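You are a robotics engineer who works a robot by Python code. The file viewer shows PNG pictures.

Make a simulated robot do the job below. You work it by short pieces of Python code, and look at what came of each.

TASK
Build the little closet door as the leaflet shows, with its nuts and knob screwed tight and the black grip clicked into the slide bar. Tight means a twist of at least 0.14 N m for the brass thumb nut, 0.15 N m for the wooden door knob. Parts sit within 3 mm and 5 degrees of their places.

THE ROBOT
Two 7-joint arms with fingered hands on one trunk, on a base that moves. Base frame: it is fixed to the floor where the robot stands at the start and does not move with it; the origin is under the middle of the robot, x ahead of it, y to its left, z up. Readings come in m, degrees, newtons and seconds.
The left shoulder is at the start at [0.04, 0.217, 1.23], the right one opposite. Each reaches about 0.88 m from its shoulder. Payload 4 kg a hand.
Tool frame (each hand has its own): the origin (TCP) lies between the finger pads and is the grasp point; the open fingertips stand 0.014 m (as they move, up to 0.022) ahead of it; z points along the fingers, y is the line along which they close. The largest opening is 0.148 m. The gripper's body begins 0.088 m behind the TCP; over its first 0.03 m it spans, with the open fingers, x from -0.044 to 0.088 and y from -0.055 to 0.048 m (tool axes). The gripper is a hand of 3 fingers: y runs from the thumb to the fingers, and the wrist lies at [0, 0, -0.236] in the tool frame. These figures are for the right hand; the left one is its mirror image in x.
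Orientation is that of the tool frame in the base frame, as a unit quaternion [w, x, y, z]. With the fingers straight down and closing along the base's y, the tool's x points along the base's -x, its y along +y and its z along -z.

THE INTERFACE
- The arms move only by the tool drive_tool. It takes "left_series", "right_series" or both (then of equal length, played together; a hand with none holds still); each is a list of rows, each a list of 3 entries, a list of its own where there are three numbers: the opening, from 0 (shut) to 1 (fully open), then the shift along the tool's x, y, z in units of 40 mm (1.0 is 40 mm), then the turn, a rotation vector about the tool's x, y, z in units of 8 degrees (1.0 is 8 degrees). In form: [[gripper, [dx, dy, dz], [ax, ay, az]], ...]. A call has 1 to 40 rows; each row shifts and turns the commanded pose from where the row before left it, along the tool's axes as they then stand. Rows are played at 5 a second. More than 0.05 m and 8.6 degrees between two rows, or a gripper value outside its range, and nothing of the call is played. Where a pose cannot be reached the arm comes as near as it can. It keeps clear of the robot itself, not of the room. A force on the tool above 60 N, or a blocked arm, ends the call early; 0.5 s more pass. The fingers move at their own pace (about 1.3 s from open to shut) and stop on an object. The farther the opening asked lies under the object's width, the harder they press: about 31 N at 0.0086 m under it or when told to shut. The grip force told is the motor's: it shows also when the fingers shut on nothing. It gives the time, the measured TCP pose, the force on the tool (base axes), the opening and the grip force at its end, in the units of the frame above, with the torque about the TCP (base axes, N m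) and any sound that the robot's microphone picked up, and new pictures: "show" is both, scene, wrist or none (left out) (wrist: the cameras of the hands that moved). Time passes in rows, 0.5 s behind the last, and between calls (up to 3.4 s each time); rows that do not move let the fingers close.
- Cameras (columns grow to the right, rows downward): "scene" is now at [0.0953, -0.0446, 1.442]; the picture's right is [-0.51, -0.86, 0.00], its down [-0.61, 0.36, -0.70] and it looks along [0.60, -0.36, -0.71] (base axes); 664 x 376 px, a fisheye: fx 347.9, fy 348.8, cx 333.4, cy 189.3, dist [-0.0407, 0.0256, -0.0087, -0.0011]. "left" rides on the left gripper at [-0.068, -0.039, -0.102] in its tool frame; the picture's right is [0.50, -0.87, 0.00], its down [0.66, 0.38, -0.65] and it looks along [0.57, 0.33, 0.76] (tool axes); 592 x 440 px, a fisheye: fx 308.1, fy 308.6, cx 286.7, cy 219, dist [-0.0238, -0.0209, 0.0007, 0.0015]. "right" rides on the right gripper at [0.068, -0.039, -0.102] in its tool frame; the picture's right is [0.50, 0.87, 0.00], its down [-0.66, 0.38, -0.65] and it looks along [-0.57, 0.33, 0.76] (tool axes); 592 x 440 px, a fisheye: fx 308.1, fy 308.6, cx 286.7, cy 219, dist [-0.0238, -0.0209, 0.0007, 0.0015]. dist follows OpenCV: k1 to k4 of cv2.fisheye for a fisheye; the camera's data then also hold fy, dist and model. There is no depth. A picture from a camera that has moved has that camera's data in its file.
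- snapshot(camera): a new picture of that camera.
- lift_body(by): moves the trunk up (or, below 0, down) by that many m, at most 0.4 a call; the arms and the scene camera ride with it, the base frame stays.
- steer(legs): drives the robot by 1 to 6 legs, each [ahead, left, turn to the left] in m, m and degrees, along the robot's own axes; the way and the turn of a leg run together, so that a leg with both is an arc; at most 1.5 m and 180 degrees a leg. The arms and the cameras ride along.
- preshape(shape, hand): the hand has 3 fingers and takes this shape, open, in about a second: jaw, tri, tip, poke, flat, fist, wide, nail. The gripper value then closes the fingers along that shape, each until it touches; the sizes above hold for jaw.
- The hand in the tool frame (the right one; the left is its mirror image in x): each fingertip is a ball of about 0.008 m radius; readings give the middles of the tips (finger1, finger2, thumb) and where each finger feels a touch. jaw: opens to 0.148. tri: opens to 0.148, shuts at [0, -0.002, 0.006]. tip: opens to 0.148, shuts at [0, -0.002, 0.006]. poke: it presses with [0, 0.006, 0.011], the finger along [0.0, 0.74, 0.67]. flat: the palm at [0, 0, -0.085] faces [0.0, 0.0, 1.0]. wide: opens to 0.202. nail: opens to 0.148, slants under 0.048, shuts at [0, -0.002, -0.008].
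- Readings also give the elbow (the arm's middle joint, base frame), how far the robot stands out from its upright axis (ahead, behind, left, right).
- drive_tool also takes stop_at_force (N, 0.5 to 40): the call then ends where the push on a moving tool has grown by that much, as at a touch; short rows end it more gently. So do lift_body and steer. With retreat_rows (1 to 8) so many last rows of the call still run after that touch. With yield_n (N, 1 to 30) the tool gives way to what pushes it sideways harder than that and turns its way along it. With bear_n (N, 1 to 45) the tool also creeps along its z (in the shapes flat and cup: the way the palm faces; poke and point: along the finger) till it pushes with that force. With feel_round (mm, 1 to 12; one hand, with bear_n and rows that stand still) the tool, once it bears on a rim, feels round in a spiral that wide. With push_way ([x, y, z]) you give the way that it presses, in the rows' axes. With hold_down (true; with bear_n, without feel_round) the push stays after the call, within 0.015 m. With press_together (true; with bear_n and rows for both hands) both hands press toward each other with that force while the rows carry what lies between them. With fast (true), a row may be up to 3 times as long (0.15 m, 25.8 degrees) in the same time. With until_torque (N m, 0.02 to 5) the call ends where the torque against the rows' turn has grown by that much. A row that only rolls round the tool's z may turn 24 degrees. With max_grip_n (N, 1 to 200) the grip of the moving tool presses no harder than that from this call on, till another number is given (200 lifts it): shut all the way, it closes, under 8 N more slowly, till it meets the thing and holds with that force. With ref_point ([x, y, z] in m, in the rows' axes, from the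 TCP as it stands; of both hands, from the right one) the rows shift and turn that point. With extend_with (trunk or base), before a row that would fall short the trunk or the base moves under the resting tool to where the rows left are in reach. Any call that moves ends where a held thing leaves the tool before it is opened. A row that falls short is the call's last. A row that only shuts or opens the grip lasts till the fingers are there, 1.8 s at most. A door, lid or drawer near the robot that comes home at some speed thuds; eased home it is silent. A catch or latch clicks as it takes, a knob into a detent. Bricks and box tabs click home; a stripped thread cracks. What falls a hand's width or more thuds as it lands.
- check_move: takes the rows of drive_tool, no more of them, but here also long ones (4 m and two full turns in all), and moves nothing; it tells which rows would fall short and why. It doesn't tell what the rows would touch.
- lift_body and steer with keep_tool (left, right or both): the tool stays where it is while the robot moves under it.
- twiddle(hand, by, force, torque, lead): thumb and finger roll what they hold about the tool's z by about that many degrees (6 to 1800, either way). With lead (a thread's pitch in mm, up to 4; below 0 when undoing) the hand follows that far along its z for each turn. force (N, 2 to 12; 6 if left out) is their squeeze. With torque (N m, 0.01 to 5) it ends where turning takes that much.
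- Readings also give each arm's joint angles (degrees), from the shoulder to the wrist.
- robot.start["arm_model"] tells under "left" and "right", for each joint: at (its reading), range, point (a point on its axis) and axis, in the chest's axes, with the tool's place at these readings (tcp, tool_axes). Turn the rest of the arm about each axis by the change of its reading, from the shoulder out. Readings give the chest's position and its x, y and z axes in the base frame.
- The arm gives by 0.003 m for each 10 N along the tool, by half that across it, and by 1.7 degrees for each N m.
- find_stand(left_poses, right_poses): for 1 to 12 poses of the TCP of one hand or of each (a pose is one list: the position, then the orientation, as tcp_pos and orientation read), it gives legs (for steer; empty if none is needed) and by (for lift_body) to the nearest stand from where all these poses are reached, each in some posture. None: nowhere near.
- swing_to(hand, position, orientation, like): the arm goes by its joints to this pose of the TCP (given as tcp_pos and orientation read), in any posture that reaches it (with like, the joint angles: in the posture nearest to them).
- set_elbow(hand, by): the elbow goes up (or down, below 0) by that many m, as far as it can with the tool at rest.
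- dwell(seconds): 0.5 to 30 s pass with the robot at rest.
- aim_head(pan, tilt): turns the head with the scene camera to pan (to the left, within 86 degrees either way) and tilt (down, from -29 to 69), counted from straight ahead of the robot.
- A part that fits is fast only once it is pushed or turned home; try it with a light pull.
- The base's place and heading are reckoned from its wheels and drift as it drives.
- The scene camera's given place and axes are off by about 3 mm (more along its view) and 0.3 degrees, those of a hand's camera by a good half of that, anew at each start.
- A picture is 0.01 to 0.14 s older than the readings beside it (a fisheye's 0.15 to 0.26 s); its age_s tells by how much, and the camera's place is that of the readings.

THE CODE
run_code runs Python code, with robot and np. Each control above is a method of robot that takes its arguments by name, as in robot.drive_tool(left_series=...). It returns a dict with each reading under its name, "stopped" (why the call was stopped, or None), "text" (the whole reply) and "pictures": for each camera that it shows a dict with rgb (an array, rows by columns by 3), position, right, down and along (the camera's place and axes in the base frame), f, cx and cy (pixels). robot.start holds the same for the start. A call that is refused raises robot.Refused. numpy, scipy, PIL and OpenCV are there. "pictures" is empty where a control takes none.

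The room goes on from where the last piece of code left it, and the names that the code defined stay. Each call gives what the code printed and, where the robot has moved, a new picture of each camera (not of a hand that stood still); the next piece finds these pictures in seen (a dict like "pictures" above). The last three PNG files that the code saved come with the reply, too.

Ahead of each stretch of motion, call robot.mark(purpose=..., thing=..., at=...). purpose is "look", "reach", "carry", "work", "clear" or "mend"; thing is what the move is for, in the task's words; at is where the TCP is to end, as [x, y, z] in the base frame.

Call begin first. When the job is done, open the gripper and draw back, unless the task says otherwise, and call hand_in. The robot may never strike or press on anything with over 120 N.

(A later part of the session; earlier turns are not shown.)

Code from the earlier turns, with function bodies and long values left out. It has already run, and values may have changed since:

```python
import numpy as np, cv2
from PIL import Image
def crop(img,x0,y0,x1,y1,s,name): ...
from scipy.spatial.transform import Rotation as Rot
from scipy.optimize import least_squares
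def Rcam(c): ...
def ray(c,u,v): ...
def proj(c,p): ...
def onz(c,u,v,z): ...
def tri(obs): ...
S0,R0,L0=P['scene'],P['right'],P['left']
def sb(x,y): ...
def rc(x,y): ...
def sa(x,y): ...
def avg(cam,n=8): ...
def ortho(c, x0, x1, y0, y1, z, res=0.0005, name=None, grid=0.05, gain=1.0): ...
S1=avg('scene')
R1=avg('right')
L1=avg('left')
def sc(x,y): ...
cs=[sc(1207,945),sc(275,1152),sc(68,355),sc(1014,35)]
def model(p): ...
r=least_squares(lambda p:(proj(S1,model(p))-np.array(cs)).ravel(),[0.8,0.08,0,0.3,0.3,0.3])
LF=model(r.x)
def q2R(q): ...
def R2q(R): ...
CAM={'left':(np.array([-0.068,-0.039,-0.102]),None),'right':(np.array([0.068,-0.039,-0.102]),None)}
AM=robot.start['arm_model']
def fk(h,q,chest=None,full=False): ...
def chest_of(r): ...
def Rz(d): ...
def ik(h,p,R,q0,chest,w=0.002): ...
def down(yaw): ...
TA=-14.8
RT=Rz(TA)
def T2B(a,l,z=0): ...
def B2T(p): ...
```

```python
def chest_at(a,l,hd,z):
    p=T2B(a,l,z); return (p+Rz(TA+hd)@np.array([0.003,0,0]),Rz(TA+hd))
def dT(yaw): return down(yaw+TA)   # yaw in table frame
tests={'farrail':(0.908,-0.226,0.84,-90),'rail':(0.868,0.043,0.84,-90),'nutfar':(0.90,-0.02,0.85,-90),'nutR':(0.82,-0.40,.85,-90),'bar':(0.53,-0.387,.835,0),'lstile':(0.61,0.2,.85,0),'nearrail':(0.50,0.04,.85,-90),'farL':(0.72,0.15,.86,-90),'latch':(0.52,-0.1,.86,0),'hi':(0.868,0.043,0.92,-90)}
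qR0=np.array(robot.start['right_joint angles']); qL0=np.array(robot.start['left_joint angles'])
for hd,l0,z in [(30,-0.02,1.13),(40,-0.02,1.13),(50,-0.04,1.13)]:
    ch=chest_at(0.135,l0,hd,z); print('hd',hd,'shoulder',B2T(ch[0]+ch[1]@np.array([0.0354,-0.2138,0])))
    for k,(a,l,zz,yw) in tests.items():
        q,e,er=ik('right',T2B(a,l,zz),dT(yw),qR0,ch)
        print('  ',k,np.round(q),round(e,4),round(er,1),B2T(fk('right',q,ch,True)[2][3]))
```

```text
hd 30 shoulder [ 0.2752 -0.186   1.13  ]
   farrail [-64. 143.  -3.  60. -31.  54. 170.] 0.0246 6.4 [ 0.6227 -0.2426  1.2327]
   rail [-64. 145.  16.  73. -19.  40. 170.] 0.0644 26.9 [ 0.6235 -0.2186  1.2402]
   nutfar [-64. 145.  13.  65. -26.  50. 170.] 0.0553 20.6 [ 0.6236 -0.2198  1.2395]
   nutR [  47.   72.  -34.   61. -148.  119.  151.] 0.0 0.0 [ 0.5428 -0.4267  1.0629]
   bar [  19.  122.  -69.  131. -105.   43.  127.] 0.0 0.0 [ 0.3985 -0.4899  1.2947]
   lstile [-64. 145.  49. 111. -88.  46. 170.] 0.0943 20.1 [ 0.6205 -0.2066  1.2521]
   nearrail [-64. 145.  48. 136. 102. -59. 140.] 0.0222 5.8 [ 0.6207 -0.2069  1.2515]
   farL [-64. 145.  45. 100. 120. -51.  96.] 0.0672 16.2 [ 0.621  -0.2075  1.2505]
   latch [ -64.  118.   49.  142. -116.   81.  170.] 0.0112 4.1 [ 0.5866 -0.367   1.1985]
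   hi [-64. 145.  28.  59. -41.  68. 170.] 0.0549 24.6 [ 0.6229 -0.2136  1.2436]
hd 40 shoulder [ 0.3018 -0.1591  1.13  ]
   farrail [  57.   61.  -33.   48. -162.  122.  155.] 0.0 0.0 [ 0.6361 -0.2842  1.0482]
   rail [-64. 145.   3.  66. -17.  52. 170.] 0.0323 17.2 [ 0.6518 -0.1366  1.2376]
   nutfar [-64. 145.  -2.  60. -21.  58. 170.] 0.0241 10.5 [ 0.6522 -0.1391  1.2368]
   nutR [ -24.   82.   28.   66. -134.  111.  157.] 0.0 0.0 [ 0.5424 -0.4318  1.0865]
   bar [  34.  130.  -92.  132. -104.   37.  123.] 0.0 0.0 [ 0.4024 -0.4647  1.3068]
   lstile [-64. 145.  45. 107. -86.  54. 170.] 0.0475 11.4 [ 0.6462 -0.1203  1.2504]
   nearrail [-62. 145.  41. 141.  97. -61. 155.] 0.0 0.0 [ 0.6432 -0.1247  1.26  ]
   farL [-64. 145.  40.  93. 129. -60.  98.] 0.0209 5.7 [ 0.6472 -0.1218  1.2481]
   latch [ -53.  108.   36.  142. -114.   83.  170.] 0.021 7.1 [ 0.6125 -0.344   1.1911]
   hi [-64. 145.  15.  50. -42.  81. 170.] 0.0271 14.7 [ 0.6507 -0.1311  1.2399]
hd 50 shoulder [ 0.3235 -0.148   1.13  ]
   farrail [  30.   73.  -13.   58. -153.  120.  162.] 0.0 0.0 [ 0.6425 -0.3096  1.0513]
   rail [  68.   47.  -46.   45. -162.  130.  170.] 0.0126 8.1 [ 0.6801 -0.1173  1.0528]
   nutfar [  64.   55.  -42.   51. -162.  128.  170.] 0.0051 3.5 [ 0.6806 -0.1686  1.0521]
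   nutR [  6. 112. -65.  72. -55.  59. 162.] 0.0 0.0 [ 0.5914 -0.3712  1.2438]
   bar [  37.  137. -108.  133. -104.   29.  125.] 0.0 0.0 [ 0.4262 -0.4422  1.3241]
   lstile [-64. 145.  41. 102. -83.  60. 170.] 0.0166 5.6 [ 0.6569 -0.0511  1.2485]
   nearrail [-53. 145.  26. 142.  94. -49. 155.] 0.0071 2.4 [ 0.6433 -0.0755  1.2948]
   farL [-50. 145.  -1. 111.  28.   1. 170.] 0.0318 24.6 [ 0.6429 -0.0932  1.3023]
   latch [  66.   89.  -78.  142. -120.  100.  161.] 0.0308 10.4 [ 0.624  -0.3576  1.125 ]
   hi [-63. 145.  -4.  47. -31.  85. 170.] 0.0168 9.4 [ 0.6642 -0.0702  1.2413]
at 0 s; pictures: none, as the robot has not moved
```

```python
def ik_el(h,p,R,q0,chest,zel=None):
    rg=np.array(AM[h]['range'],float); q0=np.clip(np.array(q0,float),rg[:,0]+2.1,rg[:,1]-2.1)
    def f(q):
        pp,RR,pts=fk(h,q,chest,True)
        return np.r_[(pp-p)*10,Rot.from_matrix(RR@R.T).as_rotvec()*2,np.radians(q-q0)*0.004,0.1*min(0,pts[3][2]-(chest[0][2]+0.1))]
    r=least_squares(f,q0,bounds=(rg[:,0]+2,rg[:,1]-2),max_nfev=100)
    return r.x,np.linalg.norm(r.fun[:3])/10,np.degrees(np.linalg.norm(r.fun[3:6])/2)
tests={'farrail':(0.908,-0.226,0.84,90),'rail':(0.868,0.043,0.84,90),'nutfar':(0.90,-0.02,0.85,90),'nutR':(0.82,-0.40,.85,90),'bar':(0.53,-0.387,.835,0),'bar180':(0.53,-0.387,.835,180),'lstile':(0.61,0.2,.85,0),'lstile180':(0.61,0.2,.85,180),'nearrail':(0.50,0.04,.85,90),'farL':(0.72,0.15,.86,90),'latch':(0.52,-0.1,.86,0),'latch180':(0.52,-0.1,.86,180),'hi':(0.868,0.043,0.92,90)}
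qs=np.array([60,70,-60,80,-100,100,0.])
for hd,l0,z in [(30,-0.0,1.13),(40,-0.02,1.13)]:
    ch=chest_at(0.135,l0,hd,z); print('hd',hd,'shoulder',B2T(ch[0]+ch[1]@np.array([0.0354,-0.2138,0])))
    for k,(a,l,zz,yw) in tests.items():
        q,e,er=ik_el('right',T2B(a,l,zz),dT(yw),qs,ch)
        print('  ',k,np.round(q),round(e,4),round(er,1),B2T(fk('right',q,ch,True)[2][3]))
```

```text
hd 30 shoulder [ 0.2752 -0.166   1.13  ]
   farrail [  94.   45. -135.   29.  -76.   88.  -19.] 0.0 0.0 [ 0.6347 -0.2369  1.1327]
   rail [  96.   21. -139.   36.  -71.   84.   10.] 0.0 0.0 [ 0.6331 -0.0893  1.1489]
   nutfar [  91.   24. -124.   21.  -86.   95.   -5.] 0.0 0.0 [ 0.6366 -0.106   1.1215]
   nutR [ 117.   73. -145.   57.  -91.   84.  -18.] 0.0 0.0 [ 0.5526 -0.4027  1.1666]
   bar [  55.  119.  -87.  128. -113.   68.  112.] 0.0 0.0 [ 0.3332 -0.5165  1.2208]
   bar180 [  51.  120.  -86.  128. -112.   65.  -67.] 0.0 0.0 [ 0.3381 -0.5133  1.2297]
   lstile [ 104.   15. -122.   91.  -95.   74.  167.] 0.0 0.0 [ 0.6152 -0.0518  1.2068]
   lstile180 [ 105.   15. -123.   91.  -94.   73.  -13.] 0.0 0.0 [ 0.6144 -0.0507  1.2088]
   nearrail [ 106.   34. -122.  136. -118.   76.  107.] 0.0 0.0 [ 0.6336 -0.1731  1.2074]
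   farL [ 105.   21. -126.   76.  -88.   76.   53.] 0.0 0.0 [ 0.6264 -0.0901  1.2036]
   latch [ 112.   64. -127.  142. -119.   86.  170.] 0.0096 3.2 [ 0.5845 -0.3555  1.183 ]
   latch180 [ 115.   63. -131.  142. -118.   83.   -9.] 0.0096 3.2 [ 0.585  -0.3518  1.1929]
   hi [ 101.   24. -125.   37.  -88.   97.    8.] 0.0 0.0 [ 0.6327 -0.1049  1.1839]
hd 40 shoulder [ 0.3018 -0.1591  1.13  ]
   farrail [ 107.   61. -145.   48.  -78.   80.   -7.] 0.0 0.0 [ 0.6479 -0.275   1.165 ]
   rail [ 103.   36. -141.   53.  -74.   76.   22.] 0.0 0.0 [ 0.6629 -0.1167  1.178 ]
   nutfar [ 102.   41. -141.   46.  -74.   81.   10.] 0.0 0.0 [ 0.6659 -0.1463  1.1711]
   nutR [-14. 104. -25.  66. -79.  73. -14.] 0.0 0.0 [ 0.5654 -0.4042  1.2005]
   bar [  65.  132. -100.  132. -115.   68.  111.] 0.0 0.0 [ 0.3317 -0.5129  1.2219]
   bar180 [  56.  131.  -98.  132. -111.   59.  -65.] 0.0 0.0 [ 0.3498 -0.5023  1.2504]
   lstile [  96.   30. -108.   97. -112.   89.  170.] 0.0 0.0 [ 0.6553 -0.066   1.1583]
   lstile180 [ 106.   25. -124.   97.  -98.   73.   -6.] 0.0 0.0 [ 0.6424 -0.0483  1.2094]
   nearrail [ 108.   42. -125.  141. -121.   77.  114.] 0.0 0.0 [ 0.6608 -0.1548  1.2051]
   farL [ 106.   34. -127.   84.  -93.   77.   60.] 0.0 0.0 [ 0.6558 -0.0989  1.205 ]
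   latch [ 105.   77. -117.  142. -120.   95.  165.] 0.021 7.1 [ 0.6094 -0.3577  1.1464]
   latch180 [ 109.   76. -123.  142. -119.   93.  -14.] 0.021 7.1 [ 0.6102 -0.3559  1.1534]
   hi [ 106.   40. -125.   54.  -93.   94.   19.] 0.0 0.0 [ 0.6616 -0.1403  1.1986]
at 0 s; pictures: none, as the robot has not moved
```

```python
mask=np.zeros((440,592),np.uint8)
for poly in ([(78,100),(105,86),(132,105),(115,200),(150,350),(165,400),(78,400),(45,190)],[(262,285),(305,285),(308,375),(260,375)],[(433,100),(460,85),(497,110),(522,190),(505,400),(400,400),(410,350),(452,200)],[(0,375),(592,375),(592,440),(0,440)]):
    cv2.fillPoly(mask,[np.array(poly)],1)
yy,xx=np.mgrid[:440,:592]; mask[np.hypot(xx-287,yy-219)>315]=1
LC=LF.mean(0); Lu=(LF[0]-LF[1])/np.linalg.norm(LF[0]-LF[1]); Lv=(LF[3]-LF[0])/np.linalg.norm(LF[3]-LF[0]); Ln=np.cross(Lu,Lv)
print(LC,Lu,Lv,Ln)
G=np.array([LC+Lu*a+Lv*b for a in np.linspace(-.2,.2,21) for b in np.linspace(-.14,.11,14)])
def camof(h,p,R,base=None):
    c=dict(L0 if h=='left' else R0); Rc=R@CAM[h][1]
    c['position']=p+R@CAM[h][0]; c['right'],c['down'],c['along']=Rc.T; return c
ch0=chest_of(robot.start)
res=[]
for roll in range(0,360,30):
    best=None
    for tilt in (0,8,16):
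      for du in (-0.04,0,0.04):
        Rc=np.array([Lu,-Lv,-Ln]).T@Rz(roll)@Rot.from_euler('x',-tilt,degrees=True).as_matrix()
        pc=LC+Ln*0.27+Lu*du
        R=Rc@CAM['left'][1].T; p=pc-R@CAM['left'][0]
        uv=proj(camof('left',p,R),G).round().astype(int)
        ok=(uv[:,0]>=0)&(uv[:,0]<592)&(uv[:,1]>=0)&(uv[:,1]<440)
        vis=np.sum(mask[uv[ok,1],uv[ok,0]]==0)/len(G)
        if best is None or vis>best[0]: best=(vis,tilt,du,p,R)
    vis,tilt,du,p,R=best
    q,e,er=ik_el('left',p,R,qL0,ch0)
    tips=np.array([p+R@np.array(t) for t in robot.start['left_fingertips']])
    print(roll,round(vis,2),tilt,du,p,np.round(q),round(e,3),round(er,1),'travel',np.abs(q-qL0).max().round(),'tips',((tips-LC)@Ln).min().round(3),tips[:,2].min().round(3),fk('left',q,ch0,True)[2][3])
    res.append((roll,p,R,q))
```

```text
[0.9287 0.2668 0.9534] [-0.2558 -0.9667  0.    ] [ 0.4833 -0.1279  0.8661] [-0.8372  0.2215  0.4999]
0 0.82 16 -0.04 [0.8043 0.3418 1.0018] [  88.   32. -145.   52.  -54.  -44.  -36.] 0.0 0.0 travel 156.0 tips 0.105 0.919 [0.3575 0.3965 1.1952]
30 0.81 8 -0.04 [0.8172 0.3435 1.0172] [  71.   26. -101.   11. -132.  -56.   -7.] 0.007 1.9 travel 168.0 tips 0.093 0.943 [0.3603 0.3519 1.1144]
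60 0.82 8 -0.04 [0.82   0.3464 1.0206] [  77.   28. -115.   11. -137.  -62.  -17.] 0.025 7.1 travel 174.0 tips 0.093 0.967 [0.3647 0.3622 1.1425]
90 0.89 0 -0.04 [0.8183 0.3294 1.025 ] [  83.   27. -126.   11. -142.  -71.  -28.] 0.043 13.5 travel 183.0 tips 0.084 0.975 [0.3726 0.3586 1.1704]
120 0.83 0 -0.04 [0.8166 0.3306 1.0216] [  89.   24. -137.   11. -153.  -72.  -41.] 0.047 14.8 travel 184.0 tips 0.084 0.965 [0.3823 0.3441 1.1998]
150 0.81 8 -0.04 [0.8254 0.3402 1.0324] [ 106.   31. -145.   64.  -97.    9. -170.] 0.048 29.6 travel 125.0 tips 0.093 0.983 [0.3568 0.3885 1.2974]
180 0.82 16 0.04 [0.8105 0.2561 1.05  ] [ 109.   24. -145.   69. -123.   17. -170.] 0.026 18.4 travel 125.0 tips 0.105 1.022 [0.3704 0.3494 1.3176]
210 0.82 8 0.04 [0.802  0.2531 1.0319] [ 101.   10. -140.   34.  -77.   53.   93.] 0.0 0.0 travel 137.0 tips 0.093 0.981 [0.401  0.2606 1.276 ]
240 0.83 0 0.04 [0.799  0.2663 1.0206] [ 101.    7. -145.   46. -111.   56.  104.] 0.0 0.0 travel 149.0 tips 0.084 0.963 [0.4028 0.2427 1.2759]
270 0.9 0 0.04 [0.8012 0.2672 1.0239] [ 100.    9. -145.   61. -153.   64.  113.] 0.0 0.0 travel 158.0 tips 0.084 0.973 [0.4022 0.2598 1.2663]
300 0.82 8 0.04 [0.7945 0.2522 1.0197] [ 101.   12. -145.   65. -162.   56.   98.] 0.016 11.9 travel 143.0 tips 0.093 0.966 [0.3989 0.2782 1.2725]
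330 0.82 8 0.04 [0.7938 0.2565 1.0166] [  50.  -21.   52.   71. -156.   41. -127.] 0.0 0.0 travel 144.0 tips 0.093 0.942 [0.3193 0.1082 1.0195]
at 0 s; pictures: none, as the robot has not moved
```

```python
ST=dict(robot.start); GR={'left':1.0,'right':1.0}; LOG=[]
def upd(r):
    for k,v in r.items():
        if k not in('pictures','text'): ST[k]=v
    LOG.append(r); return r
def pose(h): return np.array(ST[h+'_tcp_pos'],float),q2R(ST[h+'_orientation'])
def slerp(Ra,Rb,t): return Ra@Rot.from_rotvec(Rot.from_matrix(Ra.T@Rb).as_rotvec()*t).as_matrix()
def ang(Ra,Rb): return np.degrees(Rot.from_matrix(Ra.T@Rb).magnitude())
def plan(p0,R0_,g0,wps,v=0.2,w=40.,blend=0.03):
    # wps: dicts p,R,g,v (each optional); returns list of (p,R,g) at 5 Hz
    P_=[np.array(p0,float)];R_=[R0_];G_=[g0];V=[]
    for x in wps:
        P_.append(np.array(x.get('p',P_[-1]),float));R_.append(x.get('R',R_[-1]));G_.append(x.get('g',G_[-1]));V.append(x.get('v',v))
    n=len(wps); Ls=[np.linalg.norm(P_[i+1]-P_[i]) for i in range(n)]
    def lin(i,t): return P_[i]+(P_[i+1]-P_[i])*t,slerp(R_[i],R_[i+1],t),G_[i]+(G_[i+1]-G_[i])*t
    bl=[0]+[min(wps[i].get('b',blend),0.45*Ls[i],0.45*Ls[i+1]) for i in range(n-1)]+[0]
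    D=[];Vs=[]
    for i in range(n):
        t0=bl[i]/Ls[i] if Ls[i]>1e-9 else 0; t1=1-(bl[i+1]/Ls[i] if Ls[i]>1e-9 else 0)
        for t in np.linspace(t0,t1,40): D.append(lin(i,t));Vs.append(V[i])
        if i<n-1 and bl[i+1]>0:
            A=lin(i,t1);B=(P_[i+1],R_[i+1],G_[i+1]);C=lin(i+1,bl[i+1]/Ls[i+1])
            for t in np.linspace(0,1,20)[1:-1]:
                D.append(((1-t)**2*A[0]+2*t*(1-t)*B[0]+t*t*C[0],slerp(slerp(A[1],B[1],t),slerp(B[1],C[1],t),t),(1-t)**2*A[2]+2*t*(1-t)*B[2]+t*t*C[2]));Vs.append(1/((1-t)/V[i]+t/V[i+1]))
    dt=[max(np.linalg.norm(D[i+1][0]-D[i][0])/Vs[i+1],ang(D[i][1],D[i+1][1])/w,abs(D[i+1][2]-D[i][2])/0.8,1e-9) for i in range(len(D)-1)]
    T=np.r_[0,np.cumsum(dt)]; N=max(1,int(np.ceil(T[-1]/0.2-1e-6)))
    if N>=3:
        N+=1; wts=np.ones(N); wts[0]=wts[-1]=0.5
    else: wts=np.ones(N)
    ts=np.cumsum(wts)/wts.sum()*T[-1]; out=[]
    for t in ts:
        i=min(np.searchsorted(T,t,side='right')-1,len(D)-2); f=np.clip((t-T[i])/(T[i+1]-T[i]),0,1)
        out.append((D[i][0]+(D[i+1][0]-D[i][0])*f,slerp(D[i][1],D[i+1][1],f),D[i][2]+(D[i+1][2]-D[i][2])*f))
    return out
def torows(p,R,seq):
    rows=[]
    for pp,RR,g in seq:
        rows.append([float(np.clip(g,0,1)),[float(x) for x in R.T@(pp-p)/0.04],[float(x) for x in np.degrees(Rot.from_matrix(R.T@RR).as_rotvec())/8]]); p,R=pp,RR
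    return rows
def mk(h,wps,**k):
    p,R=pose(h); return torows(p,R,plan(p,R,GR[h],wps,**k))
def rep(h,r=None):
    p,R=pose(h)
    s='%s t=%.1f p=%s gap=%.4f gf=%.1f F=%s M=%s q=%s el=%s'%(h,ST['time'],p,ST[h+'_finger_gap'],ST[h+'_grasp_force'],ST[h+'_ft_force'],ST[h+'_torque'],np.round(ST[h+'_joint angles']).astype(int).tolist(),ST[h+'_elbow'])
    print(s)
    if r is not None:
        if r.get('stopped'): print('  STOPPED:',r['stopped'])
        for ln in r['text'].split('\n'):
            if not ln.startswith(('time','left_','right_','trunk travel','robot x','stands out','chest','head pan')) or 'touch' in ln or 'mean' in ln: print('  |',ln)
def run(h,rows,quiet=False,**k):
    r=None
    for i in range(0,len(rows),40):
        r=upd(robot.drive_tool(**{h+'_series':rows[i:i+40]},**k)); GR[h]=rows[i:i+40][-1][0]
        if r['stopped']: break
    if not quiet: rep(h,r)
    return r
def chk(h,rows): print(len(rows),'rows:',robot.check_move(**{h+'_series':rows[:40]})['text'])
roll,pr,Rr,qr=res[9]
print(pr,Rr,ang(pose('left')[1],Rr))
rows=mk('left',[dict(p=pr,R=Rr)])
chk('left',rows)
for t in np.linspace(0,1,11):
    p,R,pts=fk('left',qL0+(qr-qL0)*t,ch0,True); tips=np.array([p+R@np.array(x) for x in robot.start['left_fingertips']])
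    print(round(t,1),p,((tips-LC)@Ln).min().round(3),tips[:,2].min().round(3))
```

```text
[0.8012 0.2672 1.0239] [[ 0.5467 -0.2428  0.8013]
 [-0.8242 -0.3245  0.464 ]
 [ 0.1473 -0.9142 -0.3775]] 138.37364558056743
19 rows: every row is in reach
left fingertips at the last pose, as now bent (base frame): [[0.755, 0.317, 0.975], [0.833, 0.2, 0.996], [0.824, 0.298, 1.098]]
0.0 [ 0.4406 -0.081   1.1668] 0.385 1.161
0.1 [ 0.496  -0.0609  1.1383] 0.341 1.124
0.2 [ 0.5485 -0.0332  1.1128] 0.276 1.088
0.3 [0.5972 0.0005 1.0907] 0.227 1.055
0.4 [0.6412 0.0386 1.0724] 0.192 1.028
0.5 [0.6802 0.0791 1.058 ] 0.17 1.008
0.6 [0.714  0.1204 1.0471] 0.159 0.995
0.7 [0.7427 0.161  1.0392] 0.135 0.988
0.8 [0.7665 0.1994 1.0335] 0.11 0.988
0.9 [0.7859 0.235  1.0287] 0.094 0.988
1.0 [0.8012 0.2672 1.0239] 0.084 0.973
at 0 s; pictures: scene
```

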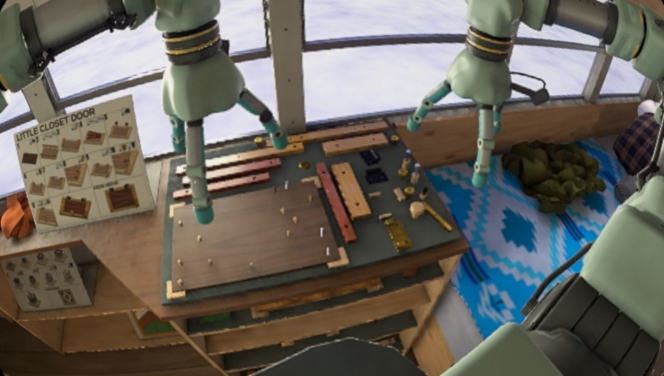

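```python
robot.mark(purpose='look',thing='leaflet',at=[float(x) for x in pr])
r=run('left',rows)
LA=avg('left',10)
def leaf(c,u0,u1,v0,v1,res,name,gain=1.3):
    us=np.arange(u0,u1,res); vs=np.arange(v1,v0,-res); Vv,Uu=np.meshgrid(vs,us,indexing='ij')
    uv=proj(c,LC+Uu[...,None]*Lu+Vv[...,None]*Lv).astype(np.float32)
    im=cv2.remap(c['rgb'],uv[...,0],uv[...,1],cv2.INTER_LANCZOS4)
    im=np.clip(255*(im/255.)**(1/gain),0,255).astype(np.uint8); Image.fromarray(im).save(name)
leaf(LA,-.22,.22,-.16,.16,0.0003,'a.png')
```

```text
left t=5.3 p=[0.7983 0.2675 1.0254] gap=0.1479 gf=0.2 F=[0.2, -0.2, -0.2] M=[0.02, 0.0, 0.03] q=[97, 15, -132, 64, -164, 72, 104] el=[0.3978, 0.2931, 1.2531]
  | left joints allow a turn about the tool's z of: [280.0, -70.0]
at 5 s; pictures: scene, left, a.png
```

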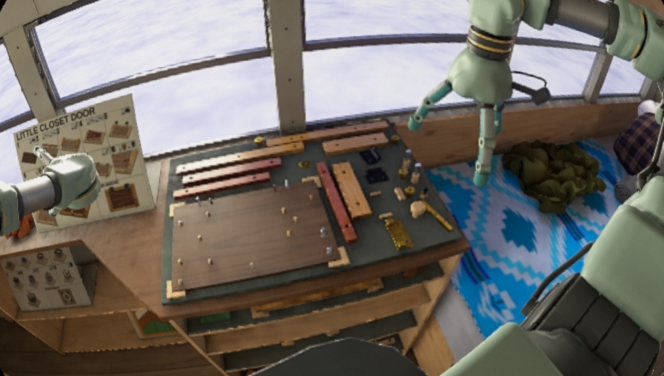

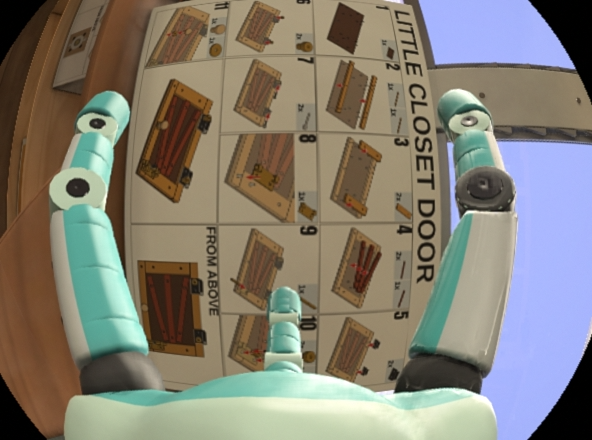

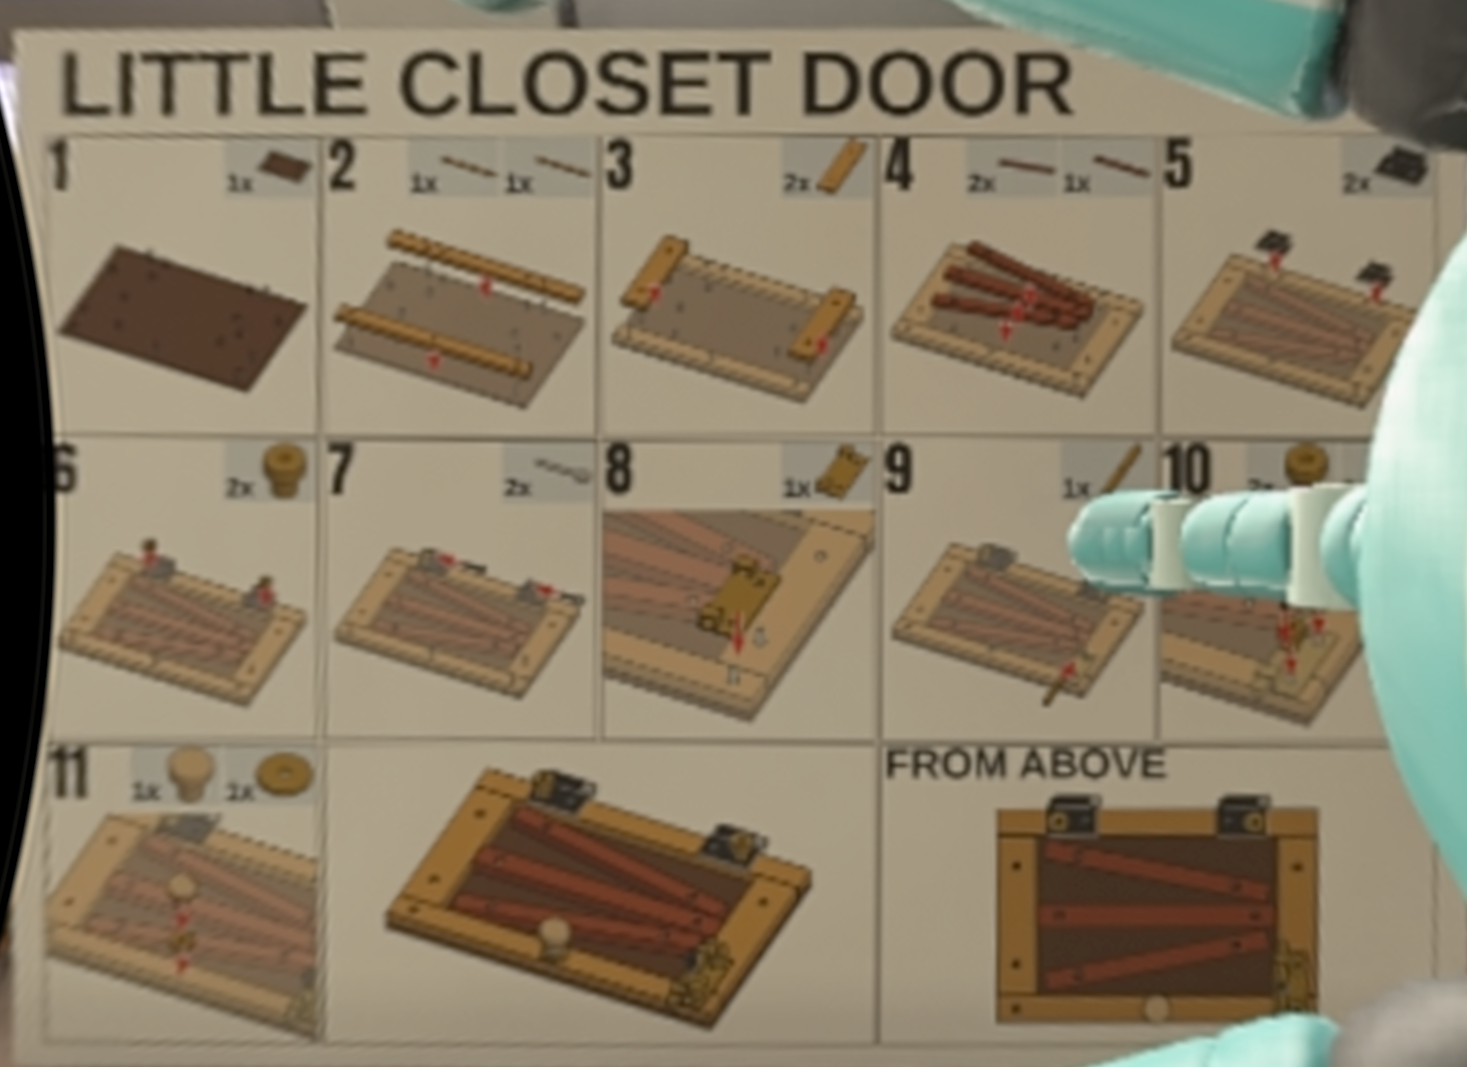

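```python
S2=avg('scene',10)
leaf(LA,-.125,.125,-.155,-.06,0.00017,'a.png')
leaf(LA,-.21,.045,-.065,.03,0.00017,'b.png')
leaf(LA,.03,.21,-.155,.03,0.00016,'c.png')
```

```text
at 5 s; pictures: a.png, b.png, c.png
```

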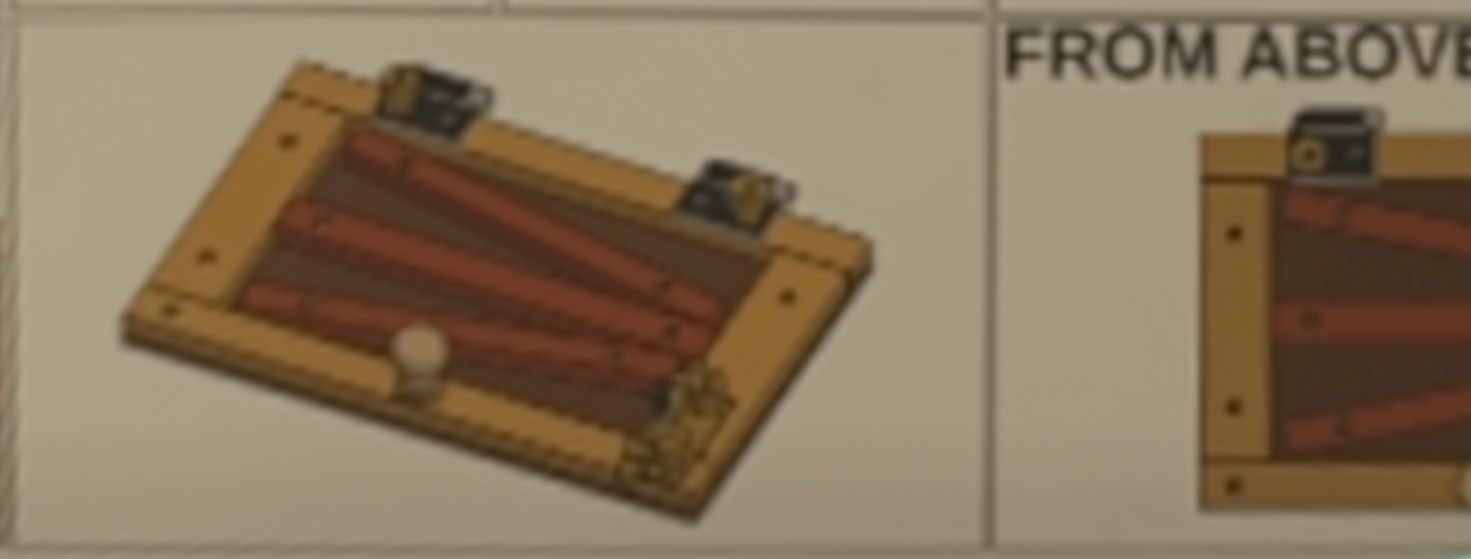

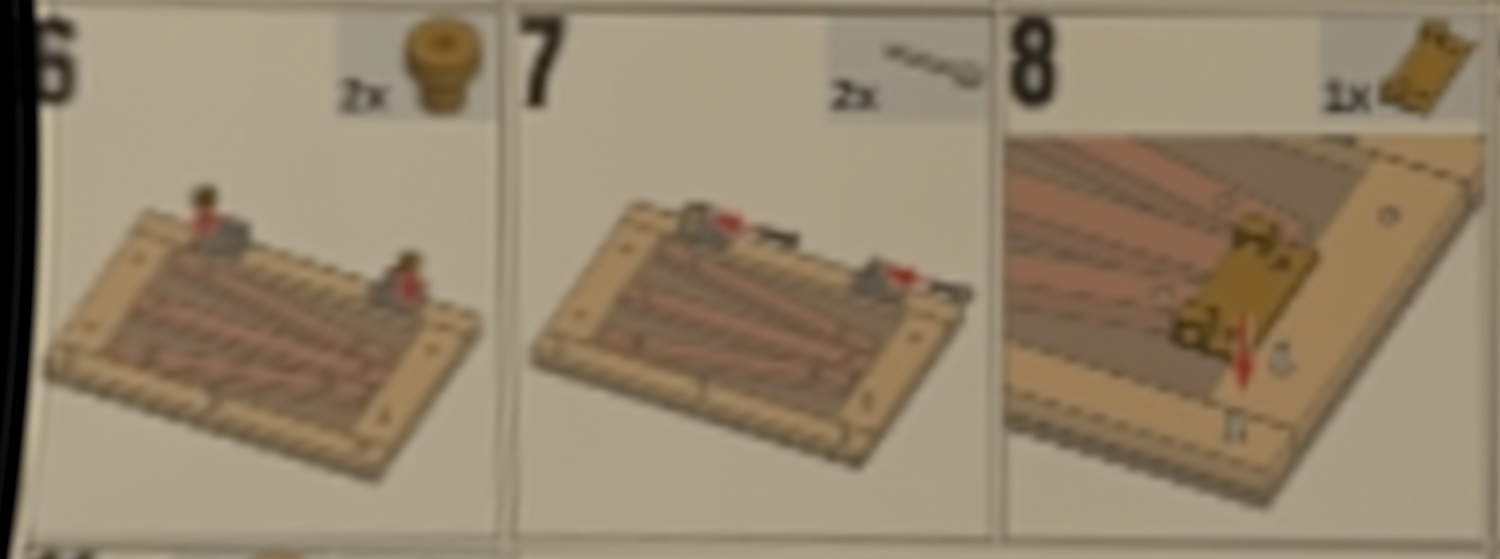

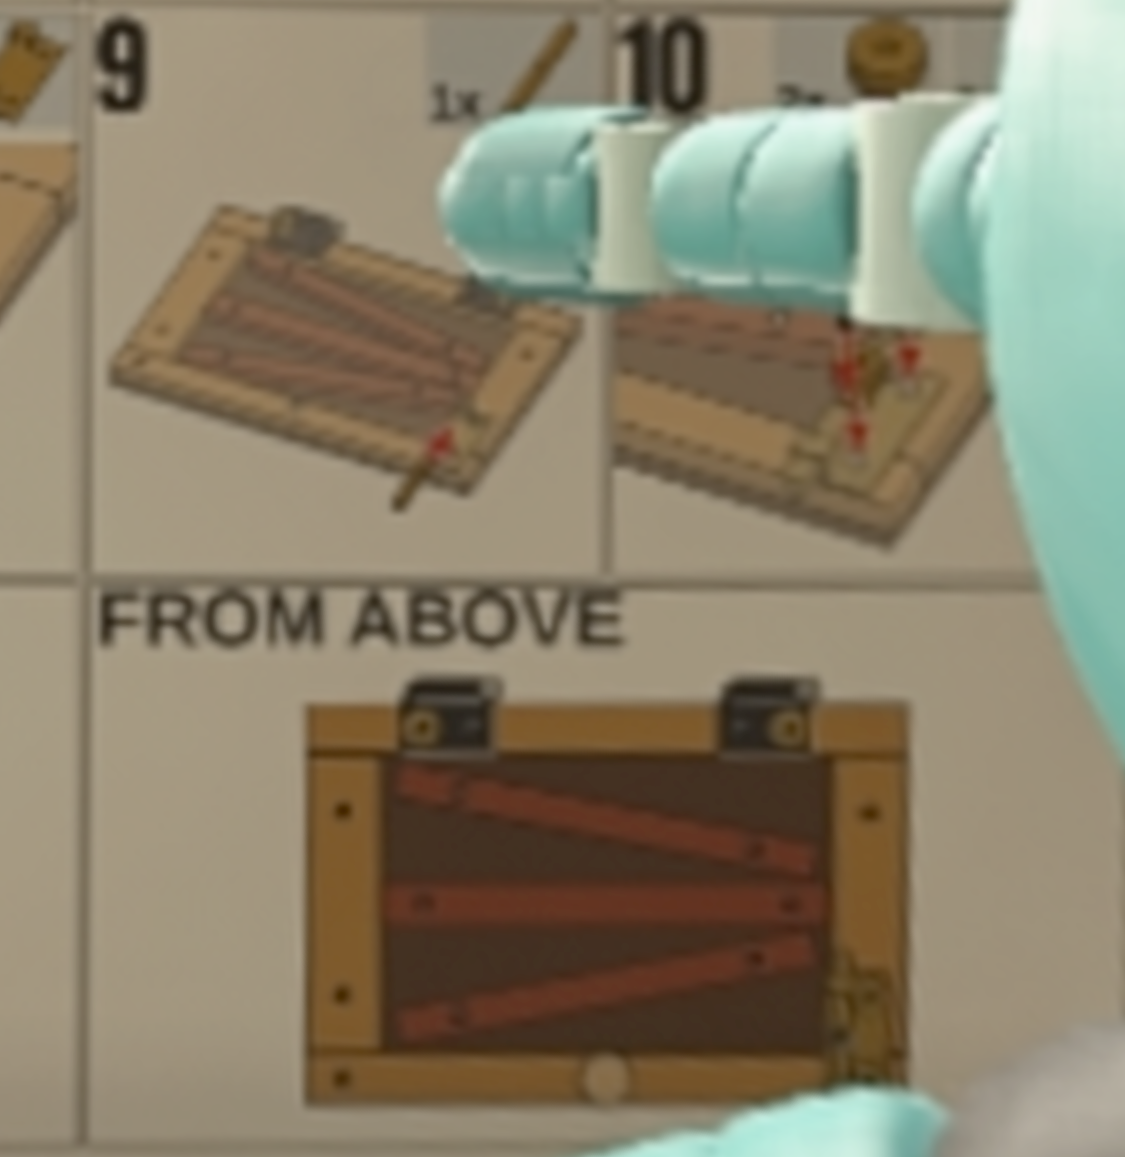

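```python
p,R=pose('left'); Rc=R@CAM['left'][1]
for tl in (0,12):
    Rc2=np.array([Lu,-Lv,-Ln]).T@Rz(255)@Rot.from_euler('x',-tl,degrees=True).as_matrix()
    R2=Rc2@CAM['left'][1].T; pc=LC+Ln*0.175+Lu*(0.2-tl*0.002)-Lv*0.06; p2=pc-R2@CAM['left'][0]
    rows=mk('left',[dict(p=p2,R=R2,g=0.0)],v=0.12); chk('left',rows)
    c=camof('left',p2,R2); print(p2,(p2-LC)@Ln,proj(c,np.array([LC+Lu*a+Lv*b for a,b in [(.128,.03),(.21,.03),(.17,-.03),(.17,-.135),(.08,-.08)]])))
    print('wrist',p2-R2[:,2]*0.236)
```

```text
10 rows: left hand would fall short: row 8, 9, 10 (row 8: the arm is stretched; short by 0.007 m and 1.0 degrees; the last pose is in reach with the trunk moved by -0.1 m; with extend_with the robot looks for a place from which the rows are in reach)
left fingertips at the last pose, as now bent (base frame): [[0.758, 0.13, 0.866], [0.852, 0.031, 0.906], [0.834, 0.148, 0.985]]
[0.8097 0.099  0.9227] 0.047106008447467575 [[449.341  147.626 ]
 [422.8429 272.2763]
 [350.0734 182.352 ]
 [180.5672 139.4696]
 [304.5525  34.5651]]
wrist [ 0.6413 -0.0106  1.0464]
10 rows: every row is in reach
left fingertips at the last pose, as now bent (base frame): [[0.767, 0.13, 0.868], [0.842, 0.022, 0.921], [0.843, 0.148, 0.987]]
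[0.8116 0.0965 0.9293] 0.04829844634002747 [[445.6648 124.5286]
 [410.1733 248.3207]
 [340.1668 158.5566]
 [167.7667 116.427 ]
 [295.8064   0.9571]]
wrist [0.6245 0.0324 1.058 ]
at 5 s; pictures: scene
```

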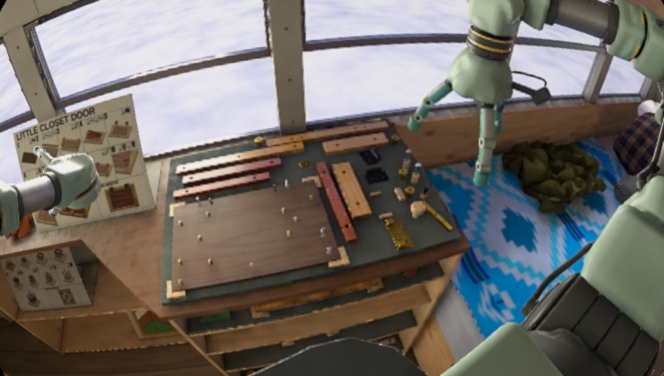

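```python
Rc2=np.array([Lu,-Lv,-Ln]).T@Rz(266)@Rot.from_euler('x',-12,degrees=True).as_matrix()
R2=Rc2@CAM['left'][1].T; pc=LC+Ln*0.175+Lu*0.18-Lv*0.055; p2=pc-R2@CAM['left'][0]
rows=mk('left',[dict(p=p2,R=R2,g=0.0)],v=0.12); t=robot.check_move(left_series=rows)['text']; print(t)
if t.startswith('every'):
    robot.mark(purpose='look',thing='leaflet',at=[float(x) for x in p2])
    run('left',rows)
    LB=avg('left',10)
    leaf(LB,.03,.215,-.07,.12,0.00015,'a.png')
    leaf(LB,.06,.2,-.155,-.06,0.0001,'b.png')
```

```text
every row is in reach
left fingertips at the last pose, as now bent (base frame): [[0.773, 0.139, 0.874], [0.834, 0.017, 0.912], [0.844, 0.13, 0.996]]
left t=8.7 p=[0.8134 0.0934 0.9286] gap=0.0023 gf=0.0 F=[-0.1, 0.2, 0.1] M=[0.02, -0.01, 0.02] q=[81, -4, -121, 38, -161, 60, 104] el=[0.3968, 0.1687, 1.1548]
  | left joints allow a turn about the tool's z of: [280.0, -70.0]
at 9 s; pictures: scene, left, a.png, b.png
```

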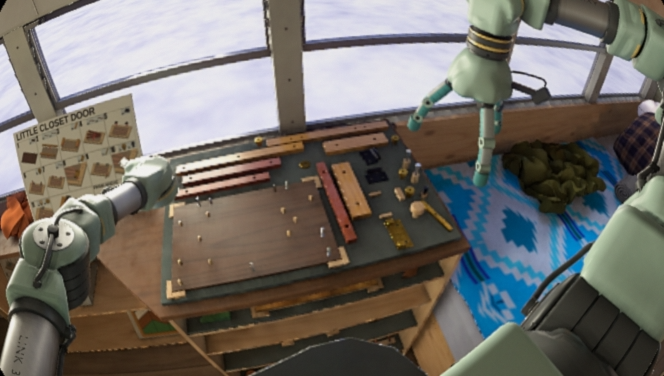

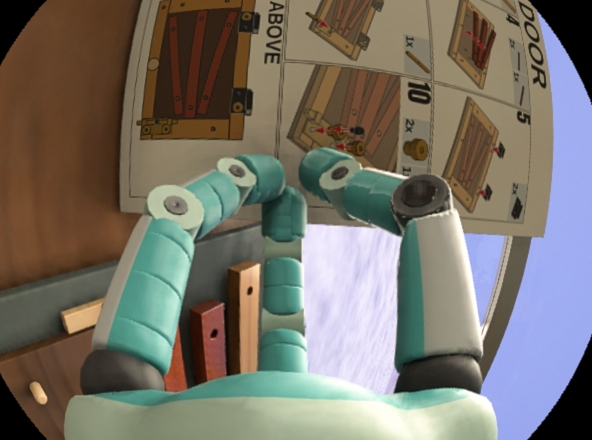

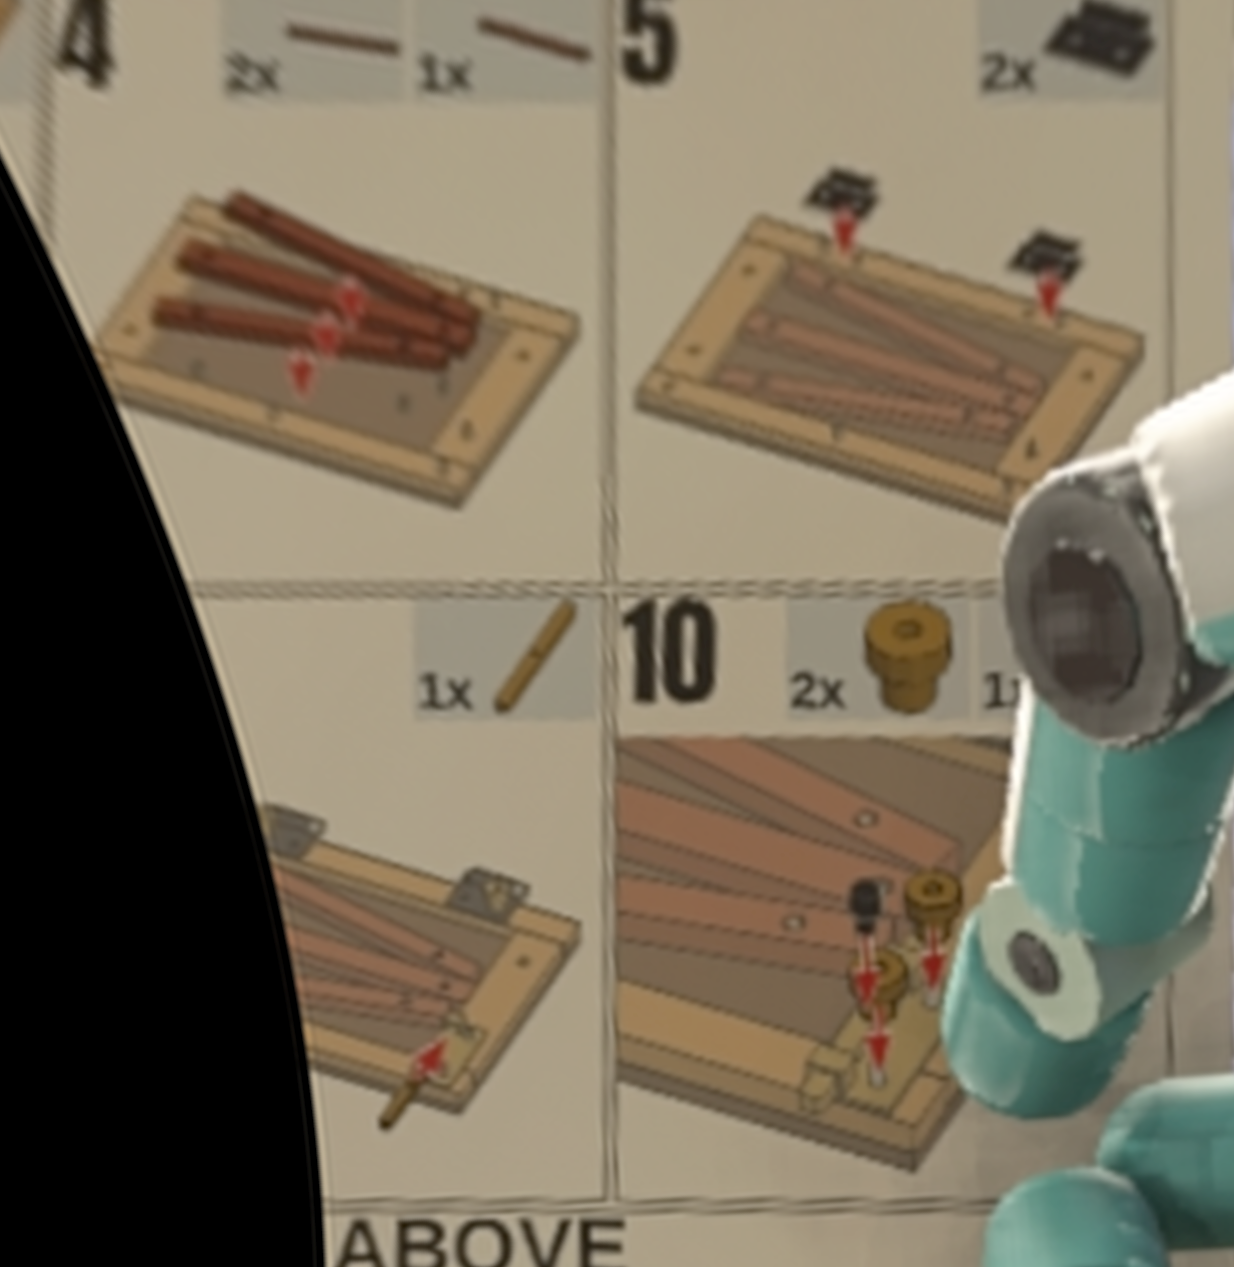

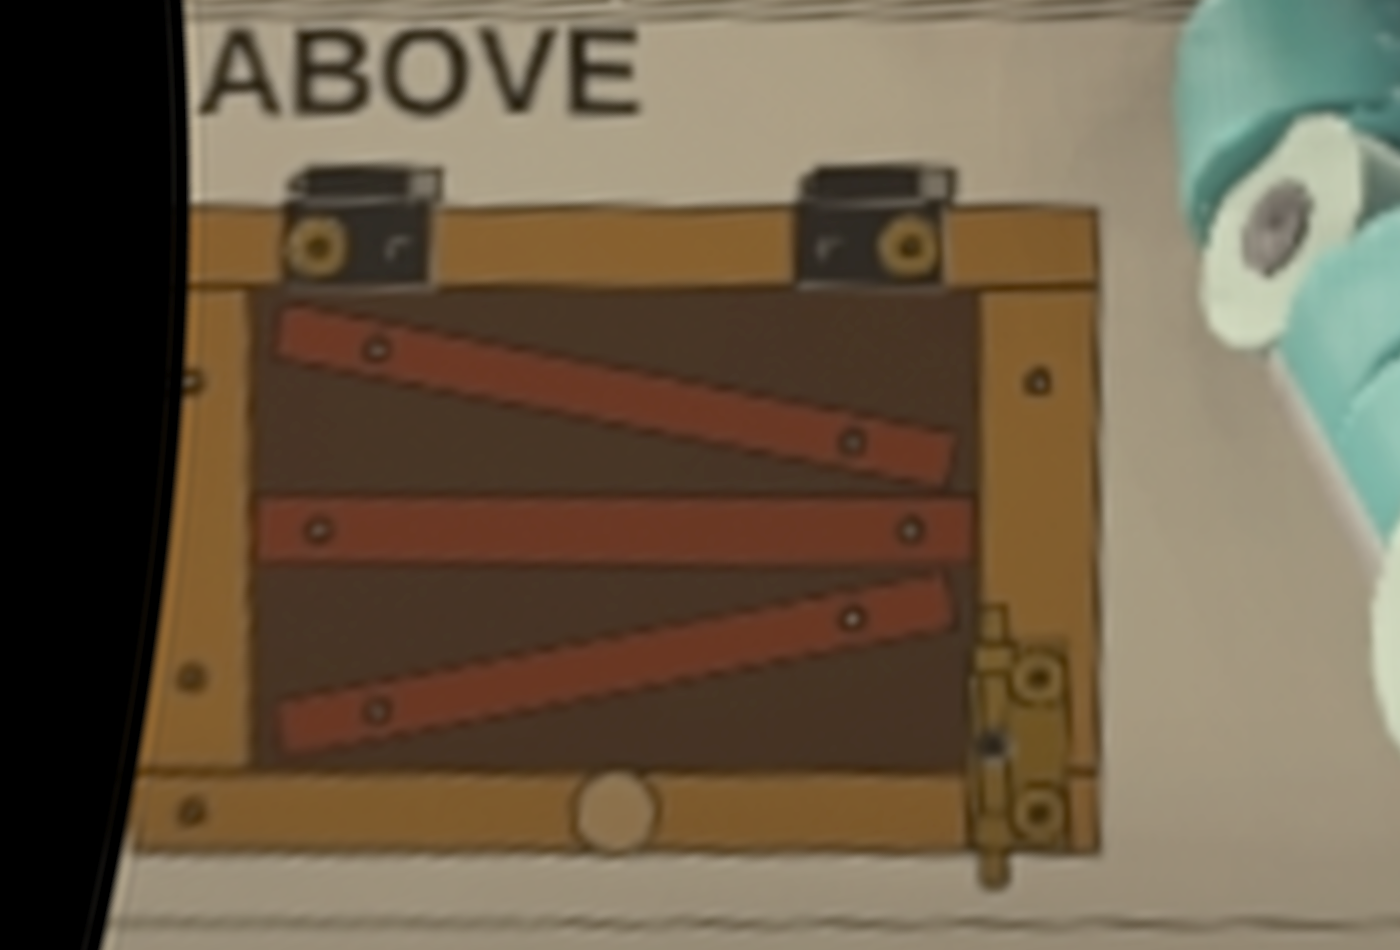

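```python
crop(S2['rgb'],220,0,440,180,6,'a.png')
crop(R1['rgb'],80,200,340,410,5,'b.png')
crop(LB['rgb'],220,190,560,400,4,'c.png')
```

```text
at 9 s; pictures: a.png, b.png, c.png
```

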